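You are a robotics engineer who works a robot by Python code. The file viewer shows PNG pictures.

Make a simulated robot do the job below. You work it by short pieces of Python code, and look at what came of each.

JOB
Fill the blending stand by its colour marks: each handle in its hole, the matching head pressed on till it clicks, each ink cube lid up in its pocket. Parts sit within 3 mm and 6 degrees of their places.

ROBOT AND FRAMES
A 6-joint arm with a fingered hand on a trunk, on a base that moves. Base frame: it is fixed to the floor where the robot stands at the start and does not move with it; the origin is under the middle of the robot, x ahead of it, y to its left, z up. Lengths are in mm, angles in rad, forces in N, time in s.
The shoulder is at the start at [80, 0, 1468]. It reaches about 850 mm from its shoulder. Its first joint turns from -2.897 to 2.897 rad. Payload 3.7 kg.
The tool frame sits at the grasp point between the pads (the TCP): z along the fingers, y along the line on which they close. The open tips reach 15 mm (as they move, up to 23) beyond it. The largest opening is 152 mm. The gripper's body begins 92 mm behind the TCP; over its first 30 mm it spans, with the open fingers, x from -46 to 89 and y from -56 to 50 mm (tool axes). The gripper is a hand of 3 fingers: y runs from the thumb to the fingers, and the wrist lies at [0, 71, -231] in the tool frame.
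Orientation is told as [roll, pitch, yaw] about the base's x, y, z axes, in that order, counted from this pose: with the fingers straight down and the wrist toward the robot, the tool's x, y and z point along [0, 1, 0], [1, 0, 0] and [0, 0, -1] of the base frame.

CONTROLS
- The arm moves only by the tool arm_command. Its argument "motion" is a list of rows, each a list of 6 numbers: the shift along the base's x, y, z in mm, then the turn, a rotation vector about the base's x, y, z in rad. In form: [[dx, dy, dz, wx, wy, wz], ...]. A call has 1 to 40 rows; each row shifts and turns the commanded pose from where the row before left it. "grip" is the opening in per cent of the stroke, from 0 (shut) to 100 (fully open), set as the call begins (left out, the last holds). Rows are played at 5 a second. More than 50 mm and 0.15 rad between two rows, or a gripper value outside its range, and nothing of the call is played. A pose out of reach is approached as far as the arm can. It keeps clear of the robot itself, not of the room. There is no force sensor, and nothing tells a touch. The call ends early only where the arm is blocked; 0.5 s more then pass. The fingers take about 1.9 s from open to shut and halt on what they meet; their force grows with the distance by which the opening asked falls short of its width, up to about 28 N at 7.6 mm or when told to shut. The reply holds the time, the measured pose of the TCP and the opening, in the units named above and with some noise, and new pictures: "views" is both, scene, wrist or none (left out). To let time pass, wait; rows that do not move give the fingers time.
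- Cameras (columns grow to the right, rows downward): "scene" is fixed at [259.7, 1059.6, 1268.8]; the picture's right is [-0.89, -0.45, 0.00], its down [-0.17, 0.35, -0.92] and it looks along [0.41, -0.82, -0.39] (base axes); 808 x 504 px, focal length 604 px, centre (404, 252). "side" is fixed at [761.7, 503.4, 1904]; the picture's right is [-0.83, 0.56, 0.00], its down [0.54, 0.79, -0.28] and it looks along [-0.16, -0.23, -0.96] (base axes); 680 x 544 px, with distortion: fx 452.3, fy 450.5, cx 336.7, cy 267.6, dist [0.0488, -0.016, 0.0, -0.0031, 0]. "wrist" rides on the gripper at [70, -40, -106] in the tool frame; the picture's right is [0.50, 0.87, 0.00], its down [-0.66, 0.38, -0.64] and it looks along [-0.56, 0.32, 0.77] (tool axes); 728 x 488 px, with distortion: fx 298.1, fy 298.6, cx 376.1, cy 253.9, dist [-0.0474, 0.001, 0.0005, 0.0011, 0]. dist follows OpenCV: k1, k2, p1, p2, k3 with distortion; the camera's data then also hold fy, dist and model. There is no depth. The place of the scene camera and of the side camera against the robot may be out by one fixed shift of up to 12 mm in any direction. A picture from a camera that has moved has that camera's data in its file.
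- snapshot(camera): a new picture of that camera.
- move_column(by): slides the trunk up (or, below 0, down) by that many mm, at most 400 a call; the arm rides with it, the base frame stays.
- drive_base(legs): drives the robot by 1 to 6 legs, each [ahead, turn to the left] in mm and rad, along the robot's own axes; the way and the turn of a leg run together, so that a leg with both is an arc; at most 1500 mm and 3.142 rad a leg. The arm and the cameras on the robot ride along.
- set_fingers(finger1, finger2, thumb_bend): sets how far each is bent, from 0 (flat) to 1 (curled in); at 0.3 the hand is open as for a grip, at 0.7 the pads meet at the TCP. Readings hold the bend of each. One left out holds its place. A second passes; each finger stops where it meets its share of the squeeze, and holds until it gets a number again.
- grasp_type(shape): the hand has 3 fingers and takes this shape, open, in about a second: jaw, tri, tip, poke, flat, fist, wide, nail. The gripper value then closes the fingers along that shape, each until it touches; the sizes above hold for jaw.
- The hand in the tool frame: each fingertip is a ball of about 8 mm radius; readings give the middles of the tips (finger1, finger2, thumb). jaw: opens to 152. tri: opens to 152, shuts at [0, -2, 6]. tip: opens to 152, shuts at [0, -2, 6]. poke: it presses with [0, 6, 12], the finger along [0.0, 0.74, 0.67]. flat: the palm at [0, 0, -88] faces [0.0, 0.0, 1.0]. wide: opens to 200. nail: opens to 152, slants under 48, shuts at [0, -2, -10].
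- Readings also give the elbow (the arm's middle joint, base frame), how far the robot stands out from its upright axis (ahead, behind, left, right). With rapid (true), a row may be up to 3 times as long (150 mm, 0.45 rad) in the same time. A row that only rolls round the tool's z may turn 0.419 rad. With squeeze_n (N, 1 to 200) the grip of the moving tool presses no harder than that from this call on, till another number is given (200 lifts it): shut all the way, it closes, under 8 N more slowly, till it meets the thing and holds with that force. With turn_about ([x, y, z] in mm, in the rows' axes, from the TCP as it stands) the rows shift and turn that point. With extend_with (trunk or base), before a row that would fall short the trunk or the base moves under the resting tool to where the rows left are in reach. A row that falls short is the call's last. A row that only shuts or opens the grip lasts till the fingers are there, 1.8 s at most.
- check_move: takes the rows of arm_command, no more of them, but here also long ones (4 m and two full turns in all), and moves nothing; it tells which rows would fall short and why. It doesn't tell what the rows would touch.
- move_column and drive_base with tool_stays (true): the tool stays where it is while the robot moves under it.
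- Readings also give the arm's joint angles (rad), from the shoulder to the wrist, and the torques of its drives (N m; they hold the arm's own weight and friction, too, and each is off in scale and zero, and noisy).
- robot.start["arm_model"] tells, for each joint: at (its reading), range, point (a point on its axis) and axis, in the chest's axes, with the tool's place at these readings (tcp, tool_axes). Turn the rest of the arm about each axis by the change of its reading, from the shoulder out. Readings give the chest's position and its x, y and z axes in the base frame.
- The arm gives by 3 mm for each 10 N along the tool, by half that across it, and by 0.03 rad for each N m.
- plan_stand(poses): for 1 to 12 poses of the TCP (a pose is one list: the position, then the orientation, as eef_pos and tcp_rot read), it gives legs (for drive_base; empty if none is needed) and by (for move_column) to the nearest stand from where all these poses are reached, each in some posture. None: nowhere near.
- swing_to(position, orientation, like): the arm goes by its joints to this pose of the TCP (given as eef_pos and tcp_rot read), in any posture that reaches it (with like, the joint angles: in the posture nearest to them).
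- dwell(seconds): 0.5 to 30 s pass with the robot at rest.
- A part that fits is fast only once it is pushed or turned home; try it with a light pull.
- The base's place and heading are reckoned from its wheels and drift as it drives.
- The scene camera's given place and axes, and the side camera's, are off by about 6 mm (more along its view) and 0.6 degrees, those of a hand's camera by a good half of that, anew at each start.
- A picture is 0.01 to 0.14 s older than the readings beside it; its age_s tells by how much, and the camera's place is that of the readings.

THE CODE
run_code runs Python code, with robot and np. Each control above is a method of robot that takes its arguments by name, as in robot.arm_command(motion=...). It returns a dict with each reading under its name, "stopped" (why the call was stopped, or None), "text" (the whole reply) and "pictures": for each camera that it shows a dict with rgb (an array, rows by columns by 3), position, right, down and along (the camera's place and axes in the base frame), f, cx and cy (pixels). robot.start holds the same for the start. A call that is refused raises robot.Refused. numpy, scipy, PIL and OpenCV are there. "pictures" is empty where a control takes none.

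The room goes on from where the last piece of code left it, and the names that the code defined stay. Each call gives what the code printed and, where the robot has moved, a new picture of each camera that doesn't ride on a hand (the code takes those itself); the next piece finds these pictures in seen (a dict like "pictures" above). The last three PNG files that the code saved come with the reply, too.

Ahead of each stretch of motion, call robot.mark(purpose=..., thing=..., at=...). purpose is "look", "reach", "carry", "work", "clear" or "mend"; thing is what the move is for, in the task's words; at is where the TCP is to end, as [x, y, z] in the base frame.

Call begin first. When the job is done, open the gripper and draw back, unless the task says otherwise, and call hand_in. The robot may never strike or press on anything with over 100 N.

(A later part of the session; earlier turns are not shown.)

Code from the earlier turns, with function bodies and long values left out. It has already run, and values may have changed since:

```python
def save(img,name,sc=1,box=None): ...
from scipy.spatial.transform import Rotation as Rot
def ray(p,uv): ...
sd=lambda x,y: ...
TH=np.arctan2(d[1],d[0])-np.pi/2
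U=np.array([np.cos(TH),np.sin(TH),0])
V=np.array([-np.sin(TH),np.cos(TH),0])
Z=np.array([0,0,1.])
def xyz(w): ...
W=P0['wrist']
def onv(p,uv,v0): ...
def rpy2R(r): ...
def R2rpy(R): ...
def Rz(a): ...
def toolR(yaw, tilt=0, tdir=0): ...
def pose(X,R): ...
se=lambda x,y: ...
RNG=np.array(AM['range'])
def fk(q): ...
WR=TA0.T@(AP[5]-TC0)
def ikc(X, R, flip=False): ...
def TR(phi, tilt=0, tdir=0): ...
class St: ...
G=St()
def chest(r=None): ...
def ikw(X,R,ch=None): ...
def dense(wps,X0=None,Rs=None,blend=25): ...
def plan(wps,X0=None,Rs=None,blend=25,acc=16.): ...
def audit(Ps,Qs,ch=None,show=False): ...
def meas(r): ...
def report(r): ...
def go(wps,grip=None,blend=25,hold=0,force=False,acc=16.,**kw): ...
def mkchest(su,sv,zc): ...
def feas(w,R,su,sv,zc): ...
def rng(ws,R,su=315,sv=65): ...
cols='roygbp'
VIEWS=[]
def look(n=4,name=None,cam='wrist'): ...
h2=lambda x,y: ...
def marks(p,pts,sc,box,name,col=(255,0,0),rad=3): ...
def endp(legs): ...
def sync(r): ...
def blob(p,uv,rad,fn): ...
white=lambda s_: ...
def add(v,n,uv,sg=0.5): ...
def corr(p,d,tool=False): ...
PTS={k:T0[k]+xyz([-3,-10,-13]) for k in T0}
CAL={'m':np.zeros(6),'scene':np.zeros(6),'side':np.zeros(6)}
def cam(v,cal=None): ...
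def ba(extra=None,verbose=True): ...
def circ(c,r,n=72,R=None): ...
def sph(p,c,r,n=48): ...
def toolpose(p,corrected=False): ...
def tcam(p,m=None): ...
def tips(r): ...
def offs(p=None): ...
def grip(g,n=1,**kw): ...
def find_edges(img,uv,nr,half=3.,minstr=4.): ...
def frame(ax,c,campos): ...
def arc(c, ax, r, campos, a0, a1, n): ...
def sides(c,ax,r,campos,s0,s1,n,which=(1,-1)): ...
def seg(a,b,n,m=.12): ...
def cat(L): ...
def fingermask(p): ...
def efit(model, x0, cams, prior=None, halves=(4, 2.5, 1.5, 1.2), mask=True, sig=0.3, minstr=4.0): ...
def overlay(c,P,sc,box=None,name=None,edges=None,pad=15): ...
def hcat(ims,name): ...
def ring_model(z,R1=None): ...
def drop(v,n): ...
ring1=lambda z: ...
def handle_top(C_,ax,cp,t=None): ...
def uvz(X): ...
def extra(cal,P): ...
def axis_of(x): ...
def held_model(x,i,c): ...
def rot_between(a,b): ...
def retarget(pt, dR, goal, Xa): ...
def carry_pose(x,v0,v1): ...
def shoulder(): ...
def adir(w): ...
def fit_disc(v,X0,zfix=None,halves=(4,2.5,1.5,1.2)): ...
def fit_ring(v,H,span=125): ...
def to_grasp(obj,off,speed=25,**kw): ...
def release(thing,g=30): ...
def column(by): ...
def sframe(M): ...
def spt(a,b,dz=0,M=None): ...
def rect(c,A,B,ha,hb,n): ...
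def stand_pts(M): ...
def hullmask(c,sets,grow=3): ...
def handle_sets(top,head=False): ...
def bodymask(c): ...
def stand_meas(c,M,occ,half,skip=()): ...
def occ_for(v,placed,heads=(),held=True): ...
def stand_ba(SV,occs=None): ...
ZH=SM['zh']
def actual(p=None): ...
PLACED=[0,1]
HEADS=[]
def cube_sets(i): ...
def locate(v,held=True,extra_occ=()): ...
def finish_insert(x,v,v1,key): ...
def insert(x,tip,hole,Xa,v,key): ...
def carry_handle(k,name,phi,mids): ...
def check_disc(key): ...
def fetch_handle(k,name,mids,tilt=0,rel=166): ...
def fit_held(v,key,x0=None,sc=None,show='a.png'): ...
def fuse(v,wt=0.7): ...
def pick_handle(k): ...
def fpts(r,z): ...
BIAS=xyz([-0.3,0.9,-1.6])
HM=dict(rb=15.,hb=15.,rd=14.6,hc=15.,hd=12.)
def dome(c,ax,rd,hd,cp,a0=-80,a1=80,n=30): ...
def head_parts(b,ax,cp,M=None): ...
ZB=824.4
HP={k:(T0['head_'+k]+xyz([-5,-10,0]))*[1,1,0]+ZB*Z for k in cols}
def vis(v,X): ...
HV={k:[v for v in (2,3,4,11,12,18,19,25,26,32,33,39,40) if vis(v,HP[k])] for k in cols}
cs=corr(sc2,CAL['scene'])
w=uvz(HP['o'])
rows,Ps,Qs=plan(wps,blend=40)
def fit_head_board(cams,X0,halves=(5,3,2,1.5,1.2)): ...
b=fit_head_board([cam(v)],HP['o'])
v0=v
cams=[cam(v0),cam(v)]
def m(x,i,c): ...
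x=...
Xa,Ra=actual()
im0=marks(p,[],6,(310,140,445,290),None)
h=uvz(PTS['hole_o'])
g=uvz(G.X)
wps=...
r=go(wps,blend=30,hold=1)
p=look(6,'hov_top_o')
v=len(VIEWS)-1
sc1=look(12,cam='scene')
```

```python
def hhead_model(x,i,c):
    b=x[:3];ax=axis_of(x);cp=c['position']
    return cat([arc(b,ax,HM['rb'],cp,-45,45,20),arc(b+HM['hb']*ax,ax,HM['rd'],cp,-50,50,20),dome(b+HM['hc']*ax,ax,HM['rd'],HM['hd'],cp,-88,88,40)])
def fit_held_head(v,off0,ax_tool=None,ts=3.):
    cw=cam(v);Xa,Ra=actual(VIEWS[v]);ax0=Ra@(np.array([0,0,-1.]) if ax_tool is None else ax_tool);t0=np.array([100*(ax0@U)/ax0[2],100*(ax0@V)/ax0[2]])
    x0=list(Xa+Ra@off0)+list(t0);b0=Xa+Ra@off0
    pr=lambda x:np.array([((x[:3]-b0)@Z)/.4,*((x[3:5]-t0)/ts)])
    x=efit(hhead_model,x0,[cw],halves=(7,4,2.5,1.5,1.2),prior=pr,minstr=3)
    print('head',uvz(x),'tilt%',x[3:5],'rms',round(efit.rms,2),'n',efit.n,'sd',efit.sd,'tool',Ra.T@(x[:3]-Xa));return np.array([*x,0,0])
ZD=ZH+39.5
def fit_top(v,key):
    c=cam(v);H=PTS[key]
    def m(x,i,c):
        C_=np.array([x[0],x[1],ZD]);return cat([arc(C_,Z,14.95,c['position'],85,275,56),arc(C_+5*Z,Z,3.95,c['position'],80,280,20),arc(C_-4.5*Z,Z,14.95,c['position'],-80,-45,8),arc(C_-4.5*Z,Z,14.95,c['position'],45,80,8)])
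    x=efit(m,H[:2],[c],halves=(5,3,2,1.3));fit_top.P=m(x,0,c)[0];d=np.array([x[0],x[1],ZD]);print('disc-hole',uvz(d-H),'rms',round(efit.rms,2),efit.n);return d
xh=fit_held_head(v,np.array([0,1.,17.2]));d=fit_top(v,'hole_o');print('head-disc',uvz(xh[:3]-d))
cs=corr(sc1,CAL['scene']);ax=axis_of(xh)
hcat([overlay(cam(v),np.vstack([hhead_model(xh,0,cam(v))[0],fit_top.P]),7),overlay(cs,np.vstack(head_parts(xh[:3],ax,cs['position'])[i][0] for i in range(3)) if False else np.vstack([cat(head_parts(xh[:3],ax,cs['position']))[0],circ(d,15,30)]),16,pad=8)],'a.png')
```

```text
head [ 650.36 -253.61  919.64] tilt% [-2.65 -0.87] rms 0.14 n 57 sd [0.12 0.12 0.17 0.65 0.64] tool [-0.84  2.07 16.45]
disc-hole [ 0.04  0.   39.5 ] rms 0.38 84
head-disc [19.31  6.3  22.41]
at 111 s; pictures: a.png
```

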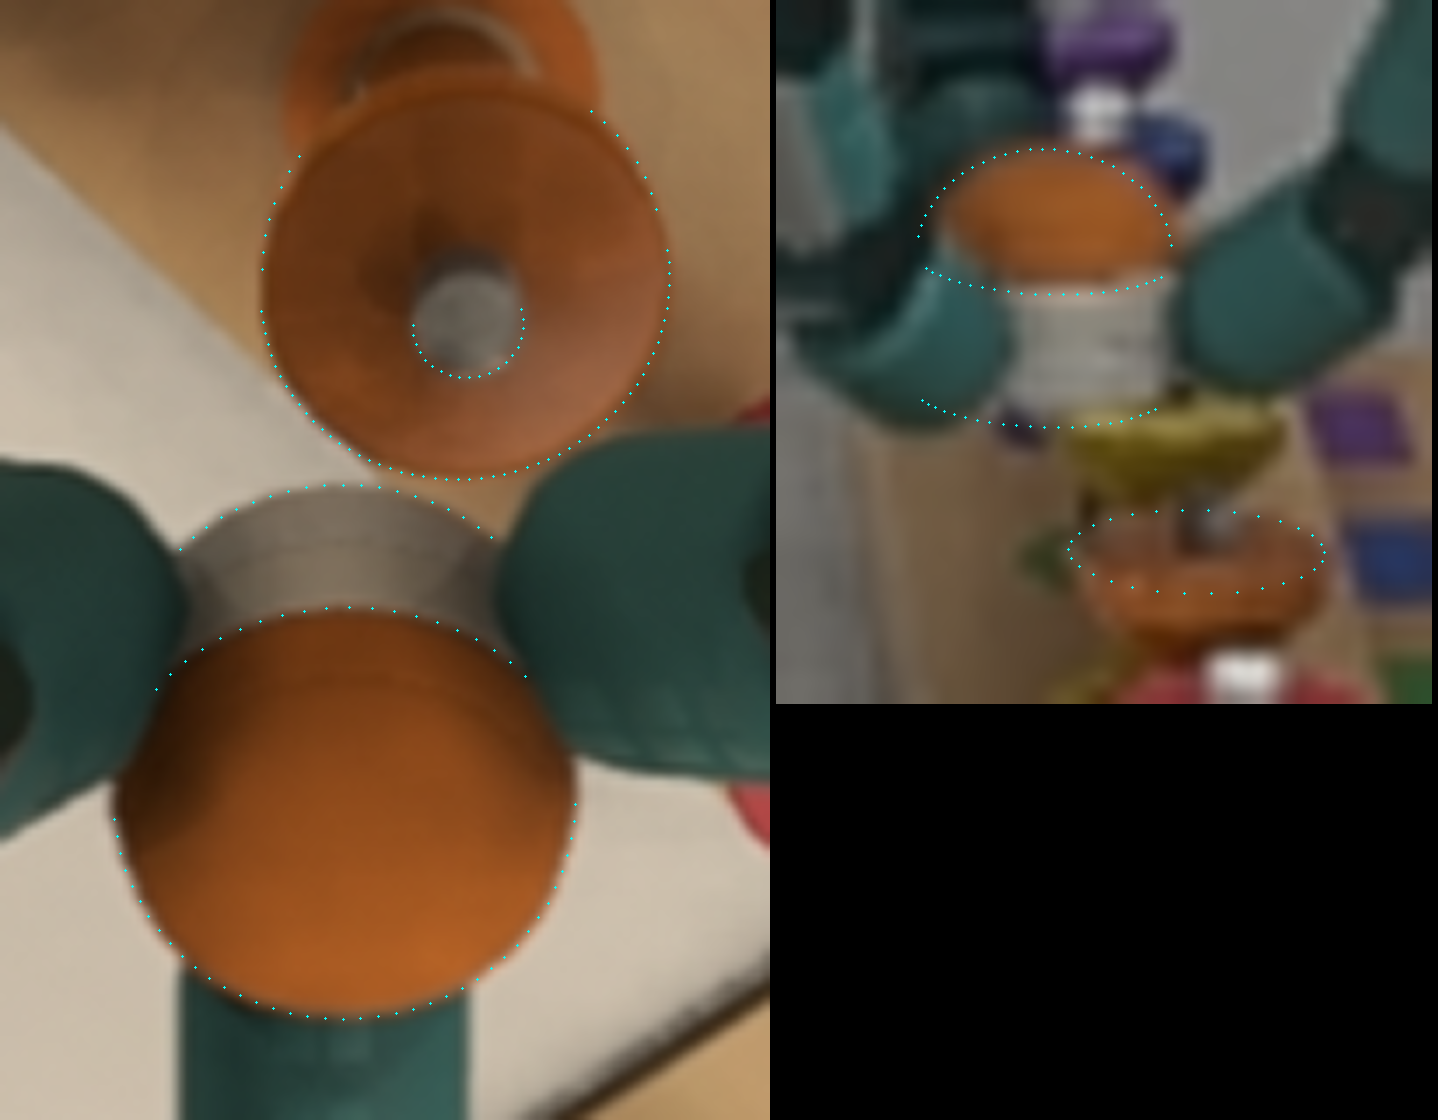

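```python
def head_state(xh,v,v2,d,show=True):
    x2=carry_pose(xh,v,v2);c=cam(v2);P,Tn=hhead_model(x2,0,c)
    m=lambda y,i,c:(P+y[0]*Z+y[1]*c['right'],Tn)
    y=efit(m,[0,0],[c],halves=(5,3,1.5),minstr=3);print('base-disc (if no slip)',uvz(x2[:3]-d),'slip up,right',y,'rms',round(efit.rms,2))
    return overlay(c,np.vstack([P,circ(d,15,40),circ(d-4.5*Z,15,40)]),7,box=(320,150,435,285))
def set_head(xh,d,v,key,frac=.7):
    Xa,Ra=actual(VIEWS[v]);ax=axis_of(xh);dR=Rot.from_rotvec(frac*Rot.from_matrix(rot_between(ax,Z)).as_rotvec()).as_matrix()
    Xn,Rn=retarget(xh[:3],dR,d+[0,0,8],Xa)
    go([(Xn,Rn,14)],hold=1)
    look(4,'near_top_'+key);v1=len(VIEWS)-1;locate(v1);x1=carry_pose(xh,v,v1);e=d-x1[:3];print('left',uvz(e));return e,v1
e,v1=set_head(xh,d,v,'o');im0=head_state(xh,v,v1,d)
tq0=np.array(G.last['joint torques'])
assert np.hypot(e[0],e[1])<2 and e[2]<-5.5
r=go([(G.X+[e[0]*.9,e[1]*.9,-1.5],None,5),(G.X+[e[0]*.9,e[1]*.9,e[2]-4],None,4)],blend=0,hold=2);print(np.array(r['joint torques'])-tq0,r['fingertips'])
look(6,'press_o');v2=len(VIEWS)-1;locate(v2);im1=head_state(xh,v,v2,d)
sc1=look(12,cam='scene');hcat([im0,im1],'a.png');save(sc1['rgb'],'b.png',14,(400,180,465,250))
```

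```text
t 112.0 stop None uvz [ 631.62 -260.39  922.4 ] err [-0.39  1.72 -1.2 ] rot err [-0.14  0.07  0.06] gap 26.6 chest z 1306.5
locate 49 [-0.79  0.11 -1.15 -0.17  1.62 -1.09] n 202 rms 0.13 cmd err [-1.07  0.44 -1.54]
left [ 0.13 -0.34 -8.37]
base-disc (if no slip) [-0.13  0.34  8.37] slip up,right [-0.17  0.02] rms 0.34
t 113.7 stop None uvz [ 631.62 -262.45  913.3 ] err [-0.5  -0.04  2.07] rot err [ 0.02 -0.26 -0.  ] gap 26.9 chest z 1306.0
[ 0.32 -3.33 -0.04 -1.5   0.2  -0.26 -0.01] [[17.5, 11.4, 4.2], [-16.1, 8.7, 4.4], [0.4, -18.9, 4.3]]
locate 50 [-0.34  1.02 -0.83 -0.35  0.51 -0.28] n 195 rms 0.12 cmd err [ 0.09 -0.23  1.23]
base-disc (if no slip) [ 1.18 -0.67 -1.24] slip up,right [ 0.59 -0.07] rms 0.23
at 114 s; pictures: scene, side, a.png, b.png
```

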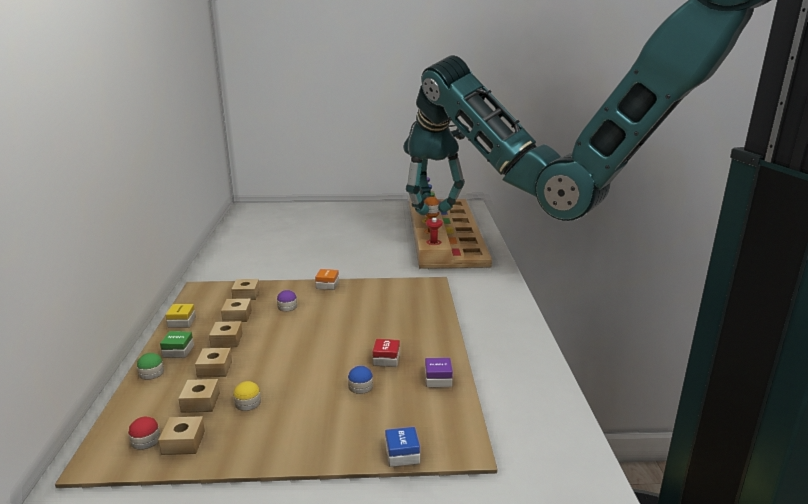

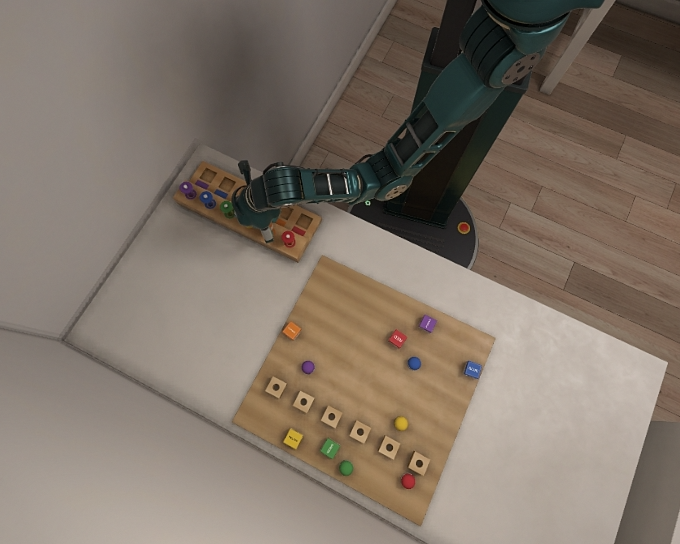

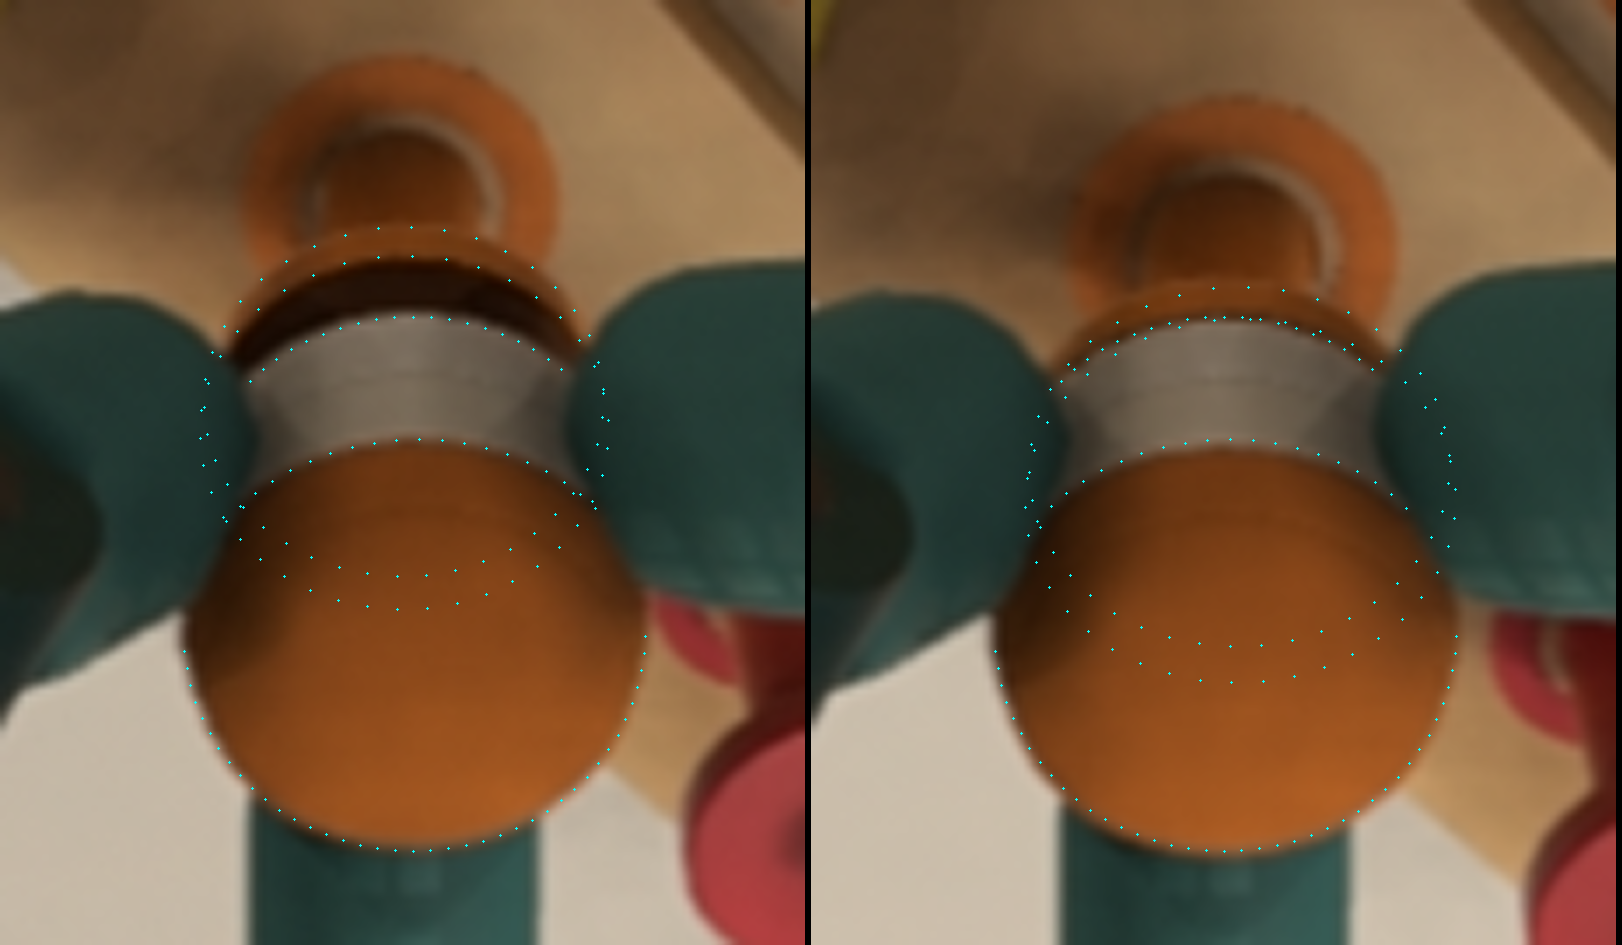

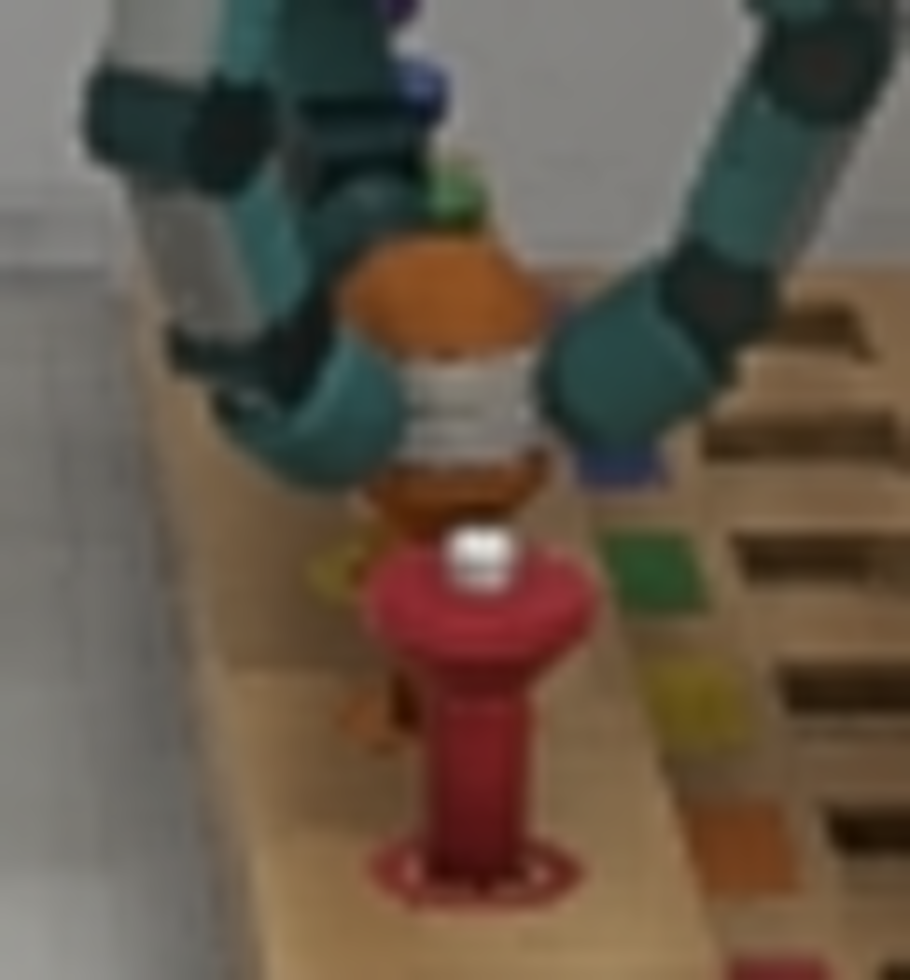

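```python
robot.mark(purpose='work',thing='orange head',at=(G.X+[0,0,-4.5]).tolist())
r=go([(G.X+[0,0,-4.5],None,3)],blend=0,hold=2);print(np.array(r['joint torques'])-tq0,r['fingertips'])
look(6,'press2_o');v2=len(VIEWS)-1;locate(v2);im0=head_state(xh,v,v2,d)
r=go([(G.X+[0,0,8.5+6],None,6)],blend=0,hold=1);print(np.array(r['joint torques'])-tq0,r['fingertips'])
look(6,'pull_o');v3=len(VIEWS)-1;locate(v3);im1=head_state(xh,v,v3,d)
sc1=look(12,cam='scene');hcat([im0,im1],'a.png');save(sc1['rgb'],'b.png',14,(400,180,465,250))
```

```text
t 115.0 stop None uvz [ 631.34 -262.75  911.4 ] err [-0.79 -0.34  4.67] rot err [-0.15 -0.5  -0.  ] gap 27.2 chest z 1306.4
[ 0.47 -5.95  0.01 -3.35  0.35 -0.46  0.  ] [[17.5, 11.4, 4.2], [-16.1, 8.7, 4.4], [0.4, -18.9, 4.3]]
locate 51 [ 0.17 -0.89 -1.45 -0.2   0.26 -0.33] n 192 rms 0.11 cmd err [ 0.2  -0.06  4.46]
base-disc (if no slip) [ 1.34 -0.54 -2.51] slip up,right [ 0.9  -0.08] rms 0.32
t 116.3 stop None uvz [ 631.43 -260.74  919.8 ] err [-0.7   1.67 -1.43] rot err [ 0.06 -0.06 -0.06] gap 26.8 chest z 1307.0
[ 0.32 -0.11 -0.04 -0.19 -0.11  0.03 -0.06] [[17.5, 11.4, 4.2], [-16.1, 8.7, 4.4], [0.4, -18.9, 4.3]]
locate 52 [-0.41 -0.04 -1.03 -0.75 -0.3   1.15] n 202 rms 0.13 cmd err [-0.25  0.33 -1.96]
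base-disc (if no slip) [ 0.82 -0.06  5.58] slip up,right [-0.05 -0.23] rms 0.32
at 116 s; pictures: scene, side, a.png, b.png
```

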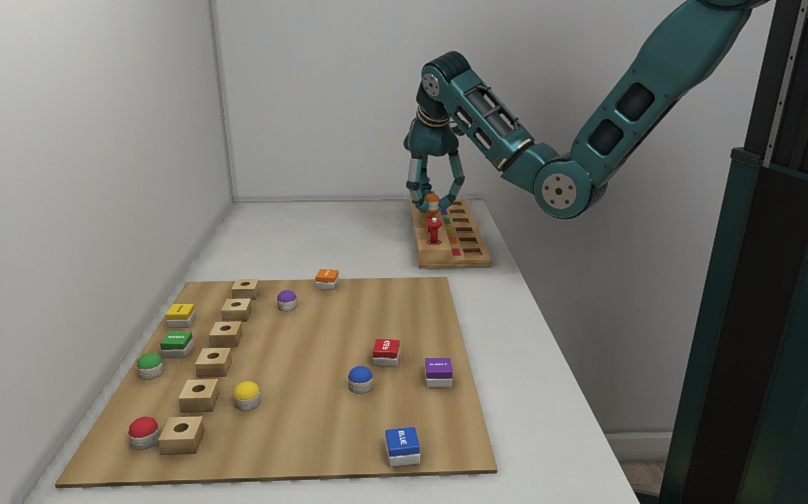

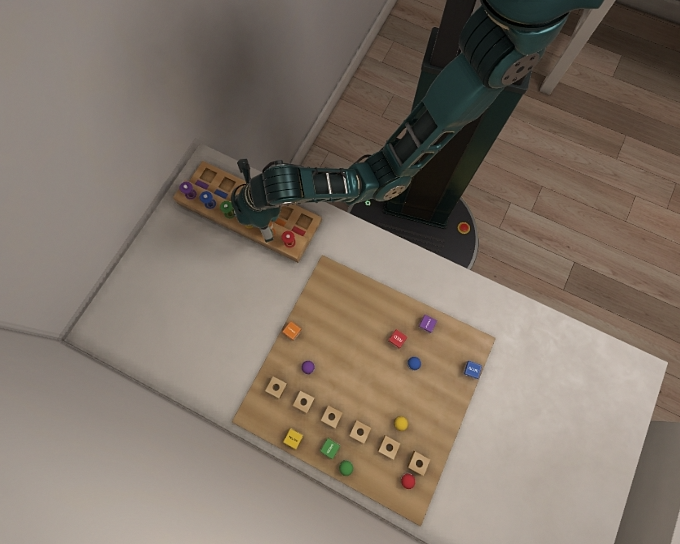

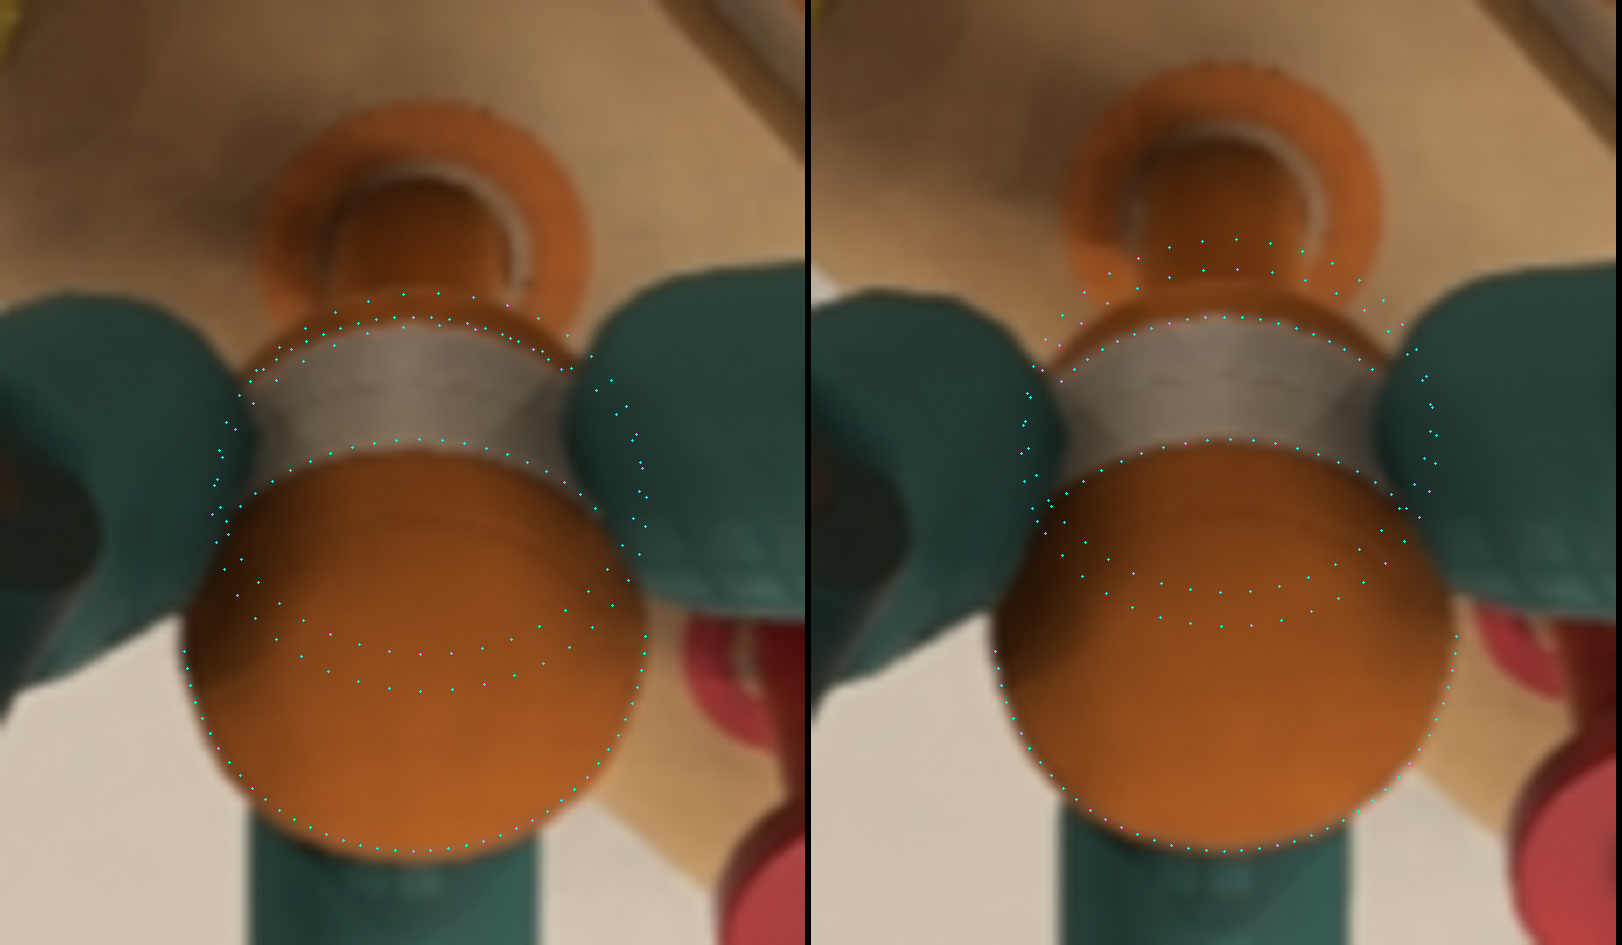

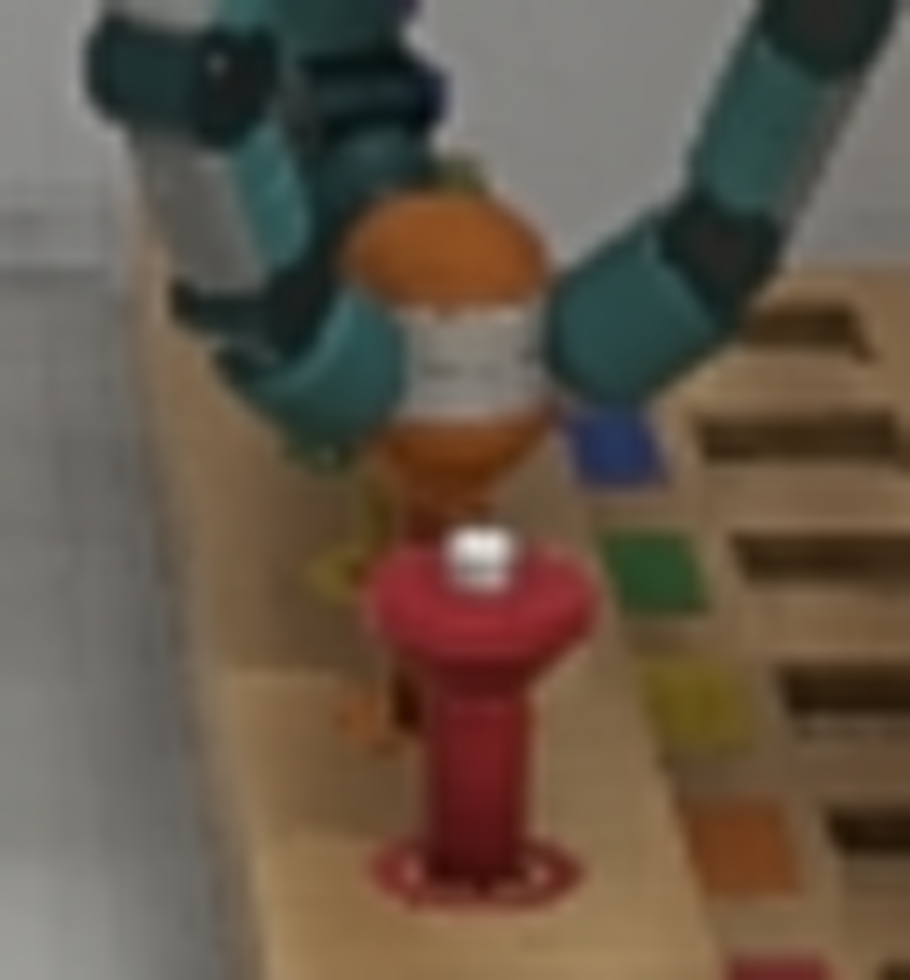

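```python
r=go([(G.X+[0,0,-6.],None,5)],blend=0,hold=0)
release('orange head');HEADS.append(1)
def check_head(key):
    look(4,'rel_head_'+key);v=len(VIEWS)-1;locate(v);c=cam(v);H=PTS['hole_'+key]
    m=lambda x,i,c:cat(head_parts(x[:3],Z,c['position']))
    x=efit(m,H+[0,0,39.5],[c],halves=(5,3,2,1.3),minstr=3);print('head base - hole',uvz(x-H),'rms',round(efit.rms,2));return overlay(c,m(x,0,c)[0],7,box=(320,150,435,285))
im=check_head('o')
def box_model(top,ang,h,n=9):
    a=TH+np.radians(ang);A=np.array([np.cos(a),np.sin(a),0]);B=np.array([-np.sin(a),np.cos(a),0]);return cat(rect(top,A,B,h,h,n))
cams=[cam(v_) for v_ in (25,26,11)]
m=lambda x,i,c:box_model(np.array([x[0],x[1],x[2]])+(0 if i==0 else x[5+3*(i-1):8+3*(i-1)]),x[3],x[4])
x=efit(m,[*xyz([948,278,0])[:2],844.4,-.76,19]+[0]*6,cams,halves=(5,3,2,1.3),prior=lambda x:np.concatenate([x[5:]/.7,[(x[2]-844.4)/2]]));print('block',uvz(x),x[3:],efit.rms);BLK=x
for v_ in(11,12): print('red head',uvz(fit_head_board([cam(v_)],HP['r'])),efit.rms)
print('with offset',uvz(fit_head_board([cam(11)],HP['r'])-x[8:11]))
hcat([im]+[overlay(c,m(x,i,c)[0],5) for i,c in enumerate(cams)],'a.png')
```

```text
t 117.2 stop None uvz [ 630.67 -261.69  915.6 ] err [-1.46  0.72  0.37] rot err [ 0.06 -0.06 -0.06] gap 26.8 chest z 1307.0
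t 118.4 stop None uvz [ 630.53 -261.73  915.6 ] err [-1.59  0.68  0.37] rot err [ 0.06 -0.06 -0.06] gap 46.1 chest z 1307.0
[[26.8, 16.3, 5.9], [-27.1, 14.9, 6.7], [-0.2, -31.0, 5.7]] [0.58, 0.58, 0.58]
locate 53 [-0.47 -0.17 -0.27 -0.38 -0.84  0.62] n 191 rms 0.12 cmd err [-0.09  0.13 -1.54]
head base - hole [-0.24  0.13 38.53] rms 0.21
block [949.59 276.46 846.02] [-0.19 17.79 -1.4  -0.32  0.26 -1.63 -0.48 -1.04] 0.1691064587014674
red head [989.95 270.4  824.4 ] 0.4613611170344979
red head [989.91 270.66 824.4 ] 0.18665074064084927
with offset [991.61 270.03 825.44]
at 118 s; pictures: scene, side
```

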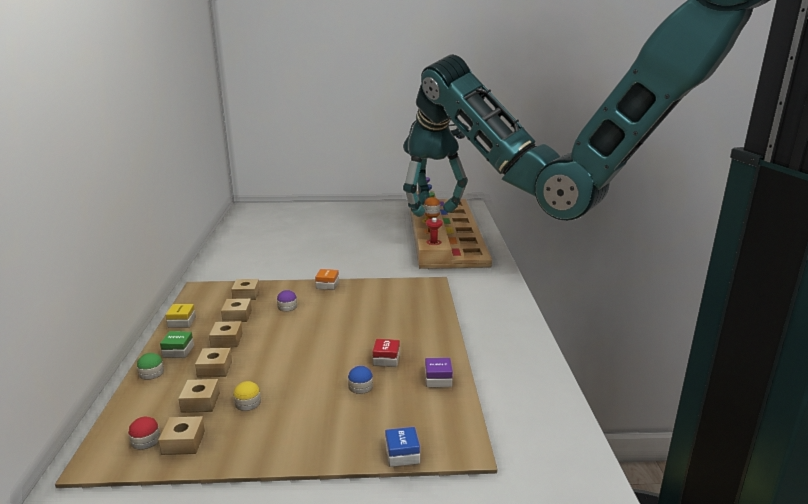

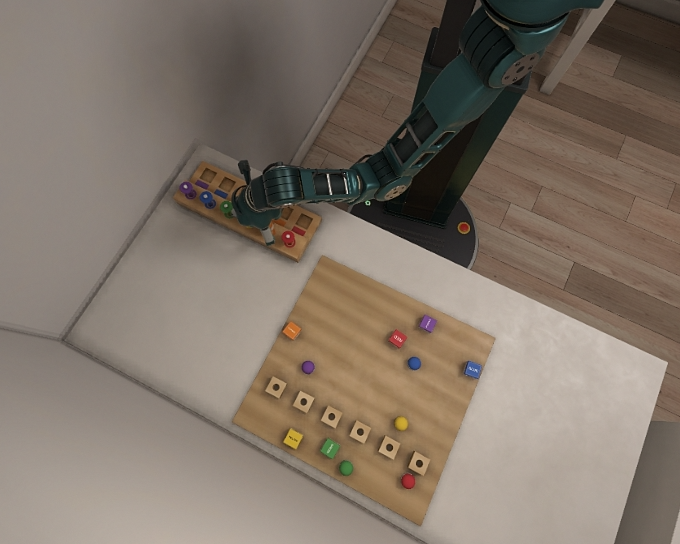

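```python
q=tcam(W);f1=np.array([.866,.5,0]);n1=np.array([.5,-.866,0])
for nm,px in [('r20 dist',(908,399)),('r20 knuckle',(1052,476)),('r30.7 dist',(955,384)),('r30.7 kn',(1104,467)),('r36 dist',(980,374)),('r36 kn',(1131,464)),('r84 dist',(1178,307)),('r84 kn',(1229,459))]:
    o,rr=ray(q,h2(*px));out=[]
    for w_ in(9,10.5):
        X=o+rr*(w_-o@n1)/(rr@n1);out.append([X@f1,X[2]])
    print(nm,np.array(out).ravel())
```

```text
r20 dist [ 37.99 -11.32  38.05 -13.66]
r20 knuckle [ 51.5  -43.31  51.23 -44.86]
r30.7 dist [ 46.24 -13.28  46.1  -15.58]
r30.7 kn [ 57.37 -45.27  56.96 -46.78]
r36 dist [ 50.57 -13.7   50.33 -15.99]
r36 kn [ 60.13 -46.51  59.65 -47.98]
r84 dist [ 79.74 -19.54  78.77 -21.68]
r84 kn [ 68.82 -51.45  68.12 -52.8 ]
at 118 s; pictures: none, as the robot has not moved
```

```python
def finger_pts(X,R,rs):
    out=[];rad=[]
    for a,r_ in zip(np.radians([60,-60,180]),rs):
        e=np.array([np.sin(a),np.cos(a),0]);ip=lambda t:np.interp(r_,[10,20,30.7,36,84],t)
        k=[(r_,6),(ip([30,38,46.2,50.6,79.7]),ip([-9,-11.3,-13.3,-13.7,-19.5])),(ip([46,51.5,57.4,60.1,68.8]),ip([-41,-43.3,-45.3,-46.5,-51.5])),(40,-92)]
        for j,(n,r0,r1) in enumerate([(9,8.7,10),(7,9,9),(7,9.5,10)]):
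            for t in np.linspace(0,1,n):
                rr=k[j][0]*(1-t)+k[j+1][0]*t;zz=k[j][1]*(1-t)+k[j+1][1]*t;out.append(X+R@(e*rr+[0,0,zz]));rad.append(min(r1,r0+(r1-r0)*t*3))
    return np.array(out),np.array(rad)
def sd_box(P,c,ang,h):
    a=TH+np.radians(ang);A=np.array([[np.cos(a),np.sin(a),0],[-np.sin(a),np.cos(a),0],[0,0,1]]);q=np.abs((P-c)@A.T)-h
    return np.linalg.norm(np.maximum(q,0),axis=1)+np.minimum(q.max(1),0)
def sd_cyl(P,c,r_,hz):
    q=np.stack([np.hypot(*(P-c)[:,:2].T)-r_,np.abs(P[:,2]-c[2])-hz],1);return np.linalg.norm(np.maximum(q,0),axis=1)+np.minimum(q.max(1),0)
def sd_tool(P,i,head):
    H=spt(0,-56*i);d=np.minimum(sd_cyl(P,H+19*Z,7,20),sd_cyl(P,H+(36.5)*Z,15,3))
    if head:
        d=np.minimum(d,sd_cyl(P,H+47.3*Z,15,7.9));q=(P-H-54.9*Z)/[14.85,14.85,12.5];d=np.minimum(d,(np.linalg.norm(q,axis=1)-1)*13.3)
    else: d=np.minimum(d,sd_cyl(P,H+42*Z,4,2.5))
    return d
BLOCKS=[xyz([946.3+0.44*j,-72.3+70*j,834.7]) for j in range(6)]
def tipsz(X,R,r_=21): return np.array([(X+R@t)[2] for t in tips(r_)])
c0,A0=chest()
def reachD(X,R,zc): return np.linalg.norm(X+R@WR-(c0+A0@np.array([80,0,0]))*[1,1,0]-zc*Z)
def head_grasp(b,phi,tilt,tdir,hlow=10.3,out=0):
    R=TR(phi,tilt,tdir);Tc=np.array([0,0,6.]);zs=tipsz(np.zeros(3),R)
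    X=b-R@Tc;X[2]=ZB+hlow-zs.min();X=X+out*xyz([np.cos(np.radians(tdir)),np.sin(np.radians(tdir)),0]);return X,R
HP['r']=xyz([990.3,270.5,ZB])
for phi in(170,173,176,179):
  for tdir in(0,8,17):
    for tilt in np.arange(8,18,.25):
        X,R=head_grasp(HP['r'],phi,tilt,tdir)
        if reachD(X,R,1085)<601.5: break
    P,rad=finger_pts(X,R,[27]*3);P2,_=finger_pts(X,R,[21]*3)
    q=ikw(X,R,(c0*[1,1,0]+1085*Z,A0))
    print(phi,tdir,tilt,tipsz(X,R)-ZB,'block clr',round((sd_box(P,BLOCKS[5],-.4,np.array([18,18,10.4]))-rad).min(),1),round((sd_box(P2,BLOCKS[5],-.4,np.array([18,18,10.4]))-rad).min(),1),'board',round((P[:,2]-rad).min()-ZB,1),q)
```

```text
170 0 14.25 [10.3  11.85 18.71] block clr 2.5 1.4 board 0.7 [-0.21  1.28  0.    0.53 -0.5  -1.   -2.47]
170 8 13.5 [10.3  12.92 18.61] block clr 2.4 1.5 board 0.6 [-0.2   1.29  0.    0.53 -0.46 -1.   -2.48]
170 17 13.0 [10.3  14.01 18.47] block clr 2.2 1.6 board 0.5 [-0.18  1.3   0.    0.52 -0.41 -1.   -2.49]
173 0 13.5 [10.3  11.33 18.12] block clr 0.9 -0.0 board 0.8 [-0.2   1.29  0.    0.51 -0.46 -0.98 -2.54]
173 8 13.0 [10.3  12.42 18.2 ] block clr 0.7 -0.0 board 0.6 [-0.19  1.29  0.    0.53 -0.42 -0.99 -2.55]
173 17 12.5 [10.3  13.5  18.13] block clr 0.6 0.2 board 0.5 [-0.18  1.3   0.    0.51 -0.37 -0.98 -2.56]
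176 0 13.0 [10.3  10.87 17.65] block clr -0.8 -1.6 board 0.8 [-0.2   1.29  0.    0.51 -0.41 -0.97 -2.61]
176 8 12.5 [10.3  11.94 17.79] block clr -0.9 -1.7 board 0.7 [-0.18  1.29  0.    0.52 -0.37 -0.97 -2.62]
176 17 12.25 [10.3  13.07 17.92] block clr -1.1 -1.4 board 0.6 [-0.17  1.29  0.    0.53 -0.33 -0.98 -2.63]
179 0 12.75 [10.3  10.44 17.32] block clr -2.4 -3.2 board 0.9 [-0.19  1.29  0.    0.53 -0.37 -0.96 -2.68]
179 8 12.0 [10.3  11.48 17.36] block clr -2.6 -3.3 board 0.8 [-0.18  1.3   0.    0.51 -0.33 -0.96 -2.69]
179 17 11.75 [10.3  12.59 17.55] block clr -2.8 -3.1 board 0.7 [-0.16  1.3   0.    0.52 -0.29 -0.96 -2.7 ]
at 118 s; pictures: none, as the robot has not moved
```

```python
def okpose(X,R,zc,el=125):
    ch=(c0*[1,1,0]+zc*Z,A0);q=ikw(X,R,ch)
    if q is None or q[3]<0.45: return False
    if not all(RNG[j][0]+.04<q[j]<RNG[j][1]-.04 for j in (0,1,3,4,5,6)): return False
    e=uvz(ch[0]+A0@fk(q)[2][3]);return np.hypot(max(484-e[0],0),max(e[2]-830,0))>el
def zrange(poses):
    ok=[z for z in range(1000,1479,10) if all(okpose(X,R,z) for X,R in poses)];return (ok[0],ok[-1]) if ok else None
Xg,Rg=head_grasp(HP['r'],171,13.3,8);offr=Rg.T@(HP['r']-Xg);print(offr,reachD(Xg,Rg,1085))
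for phi in(100,110,115,120,125,130):
    R=Rz(np.radians(phi-171))@Rg;X=spt(0,0,39.5)-R@offr
    P,rad=finger_pts(X-3*Z,R,[29]*3)
    print(phi,zrange([(X-8*Z,R),(X+35*Z+20*U,R)]),'clr',round((sd_tool(P,1,True)-rad).min(),1))
HP['g']=xyz([1026.8,142.6,ZB])
for phi in(150,160,165,170,175):
  for tdir in(0,7):
    for tilt in np.arange(8,20,.25):
        X,R=head_grasp(HP['g'],phi,tilt,tdir)
        if reachD(X,R,1080)<601.5: break
    P,rad=finger_pts(X,R,[27]*3)
    print('green',phi,tdir,tilt,tipsz(X,R)-ZB,'cube clr',round((sd_box(P,xyz([1006,94,836]),7,np.array([16,16,12]))-rad).min(),1),round((sd_box(P,xyz([1006,94,836]),-7,np.array([16,16,12]))-rad).min(),1),'umax',round((P@U+rad).max()))
```

```text
[ 0.93  3.04 19.46] 601.0073178933912
100 (1260, 1470) clr 1.1
110 (1260, 1470) clr 3.6
115 (1260, 1470) clr 5.3
120 (1260, 1470) clr 7.3
125 (1260, 1470) clr 9.4
130 (1260, 1470) clr 11.7
green 150 0 17.5 [10.3  15.77 21.24] cube clr 3.3 1.0 umax 1067
green 150 7 17.25 [10.3  16.79 21.01] cube clr 2.8 0.6 umax 1067
green 160 0 15.5 [10.3  13.62 19.87] cube clr -3.5 -6.3 umax 1073
green 160 7 15.25 [10.3  14.64 19.85] cube clr -3.9 -6.8 umax 1073
green 165 0 14.75 [10.3  12.7  19.25] cube clr -6.5 -9.3 umax 1075
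green 165 7 14.5 [10.3  13.71 19.32] cube clr -7.0 -9.7 umax 1076
green 170 0 14.25 [10.3  11.85 18.71] cube clr -8.7 -10.3 umax 1077
green 170 7 14.0 [10.3  12.87 18.87] cube clr -9.2 -10.6 umax 1077
green 175 0 13.75 [10.3  11.05 18.14] cube clr -10.3 -10.3 umax 1078
green 175 7 13.5 [10.3  12.07 18.38] cube clr -10.6 -10.6 umax 1078
at 118 s; pictures: none, as the robot has not moved
```

```python
robot.mark(purpose='reach',thing='red head',at=Xg.tolist())
g=uvz(G.X);DZ=222
Xh=Xg-BIAS+45*Z
wps=[(xyz([g[0],g[1],g[2]+42]),None,30),(xyz([760,-110,1010]),TR(125,3,-20)),(xyz([910,170,1090]),TR(160,10,5)),(Xh+DZ*Z,Rg)]
rows,Ps,Qs=plan(wps,blend=30);print(len(rows),audit(Ps,Qs))
r=go(wps,blend=30,grip=26.5)
r=column(-DZ)
p=look(6,'hov_head_r');v=len(VIEWS)-1;fuse(v);b=fit_head_board([cam(v)],HP['r']);print(uvz(b),efit.rms,uvz(HP['r']))
m=lambda x,i,c:cat([box_model(x[:3],-.4,17.9),arc(x[:3],Z,7.4,c['position'],0,350,24)])
xb=efit(m,BLOCKS[5]+10.4*Z,[cam(v)],halves=(5,3,2,1.3));print('block',uvz(xb),efit.rms)
overlay(cam(v),np.vstack([fit_head_board.P,m(xb,0,cam(v))[0]]),5,name='a.png',box=(270,60,520,300))
```

```text
19 ([], 177, array([-0.19,  1.36,  0.  ,  0.54, -0.42, -1.07, -2.55]))
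t 122.8 stop None uvz [ 989.52  271.02 1112.3 ] err [ 0.29  1.61 -0.37] rot err [-0.15 -0.07 -0.16] gap 39.9 chest z 1307.0
t 125.8 stop None uvz [989.06 269.56 890.1 ] err [-0.17  0.15 -0.57] rot err [-0.17 -0.19 -0.23] gap 39.9 chest z 1083.7
[989.81 271.42 824.4 ] 0.21877444165203985 [990.3 270.5 824.4]
block [947.1  279.1  843.25] 0.33584740195611734
at 126 s; pictures: scene, side, a.png
```

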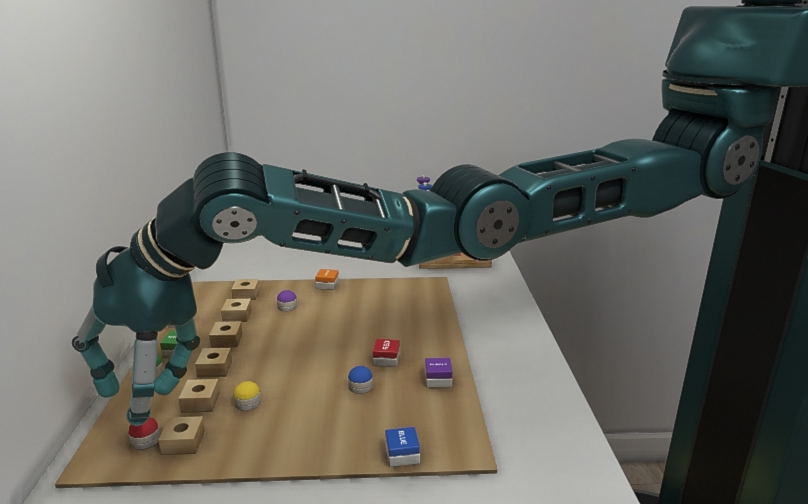

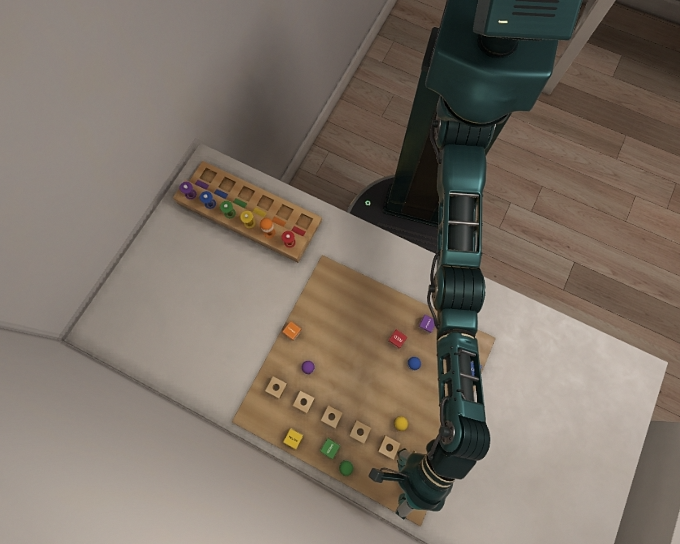

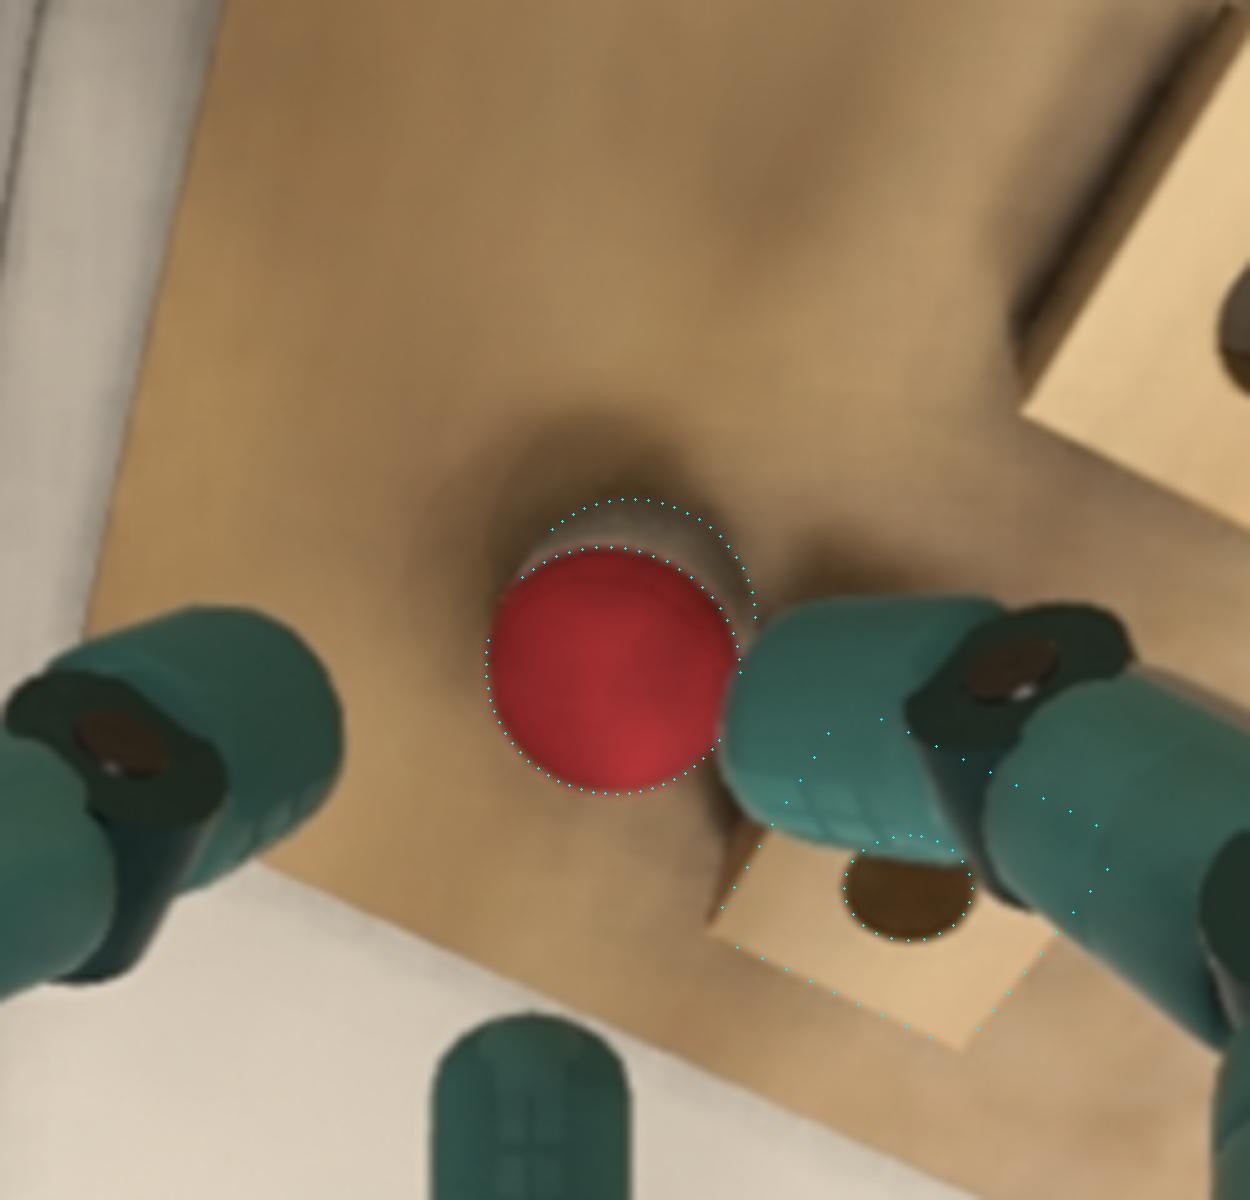

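```python
r=to_grasp(b+0.7*U,offr,speed=18)
p=look(6,'at_head_r');v=len(VIEWS)-1;fuse(v);b=fit_head_board([cam(v)],b);Xa,Ra=actual();print(uvz(b),efit.rms,'in tool',Ra.T@(b-Xa),offr,tipsz(Xa,Ra)-ZB)
m=lambda x,i,c:cat(head_parts(x[:3],Z,c['position']));xx=efit(m,b,[cam(v)],halves=(2,1.5,1.2),minstr=2);print('free z',uvz(xx))
sc1=look(12,cam='scene')
hcat([overlay(cam(v),fit_head_board.P,6,box=(300,130,460,300)),marks(sc1,[],9,(100,375,210,470),None)],'a.png')
```

```text
t 127.0 stop None uvz [988.87 271.49 846.5 ] err [-0.77  0.93  1.09] rot err [-0.17 -0.19 -0.23] gap 40.1 chest z 1083.7
[990.18 270.97 824.4 ] 0.5409310973636229 in tool [ 1.19  3.54 19.48] [ 0.93  3.04 19.46] [10.47 12.83 18.63]
free z [990.2  272.04 822.65]
at 127 s; pictures: scene, side, a.png
```

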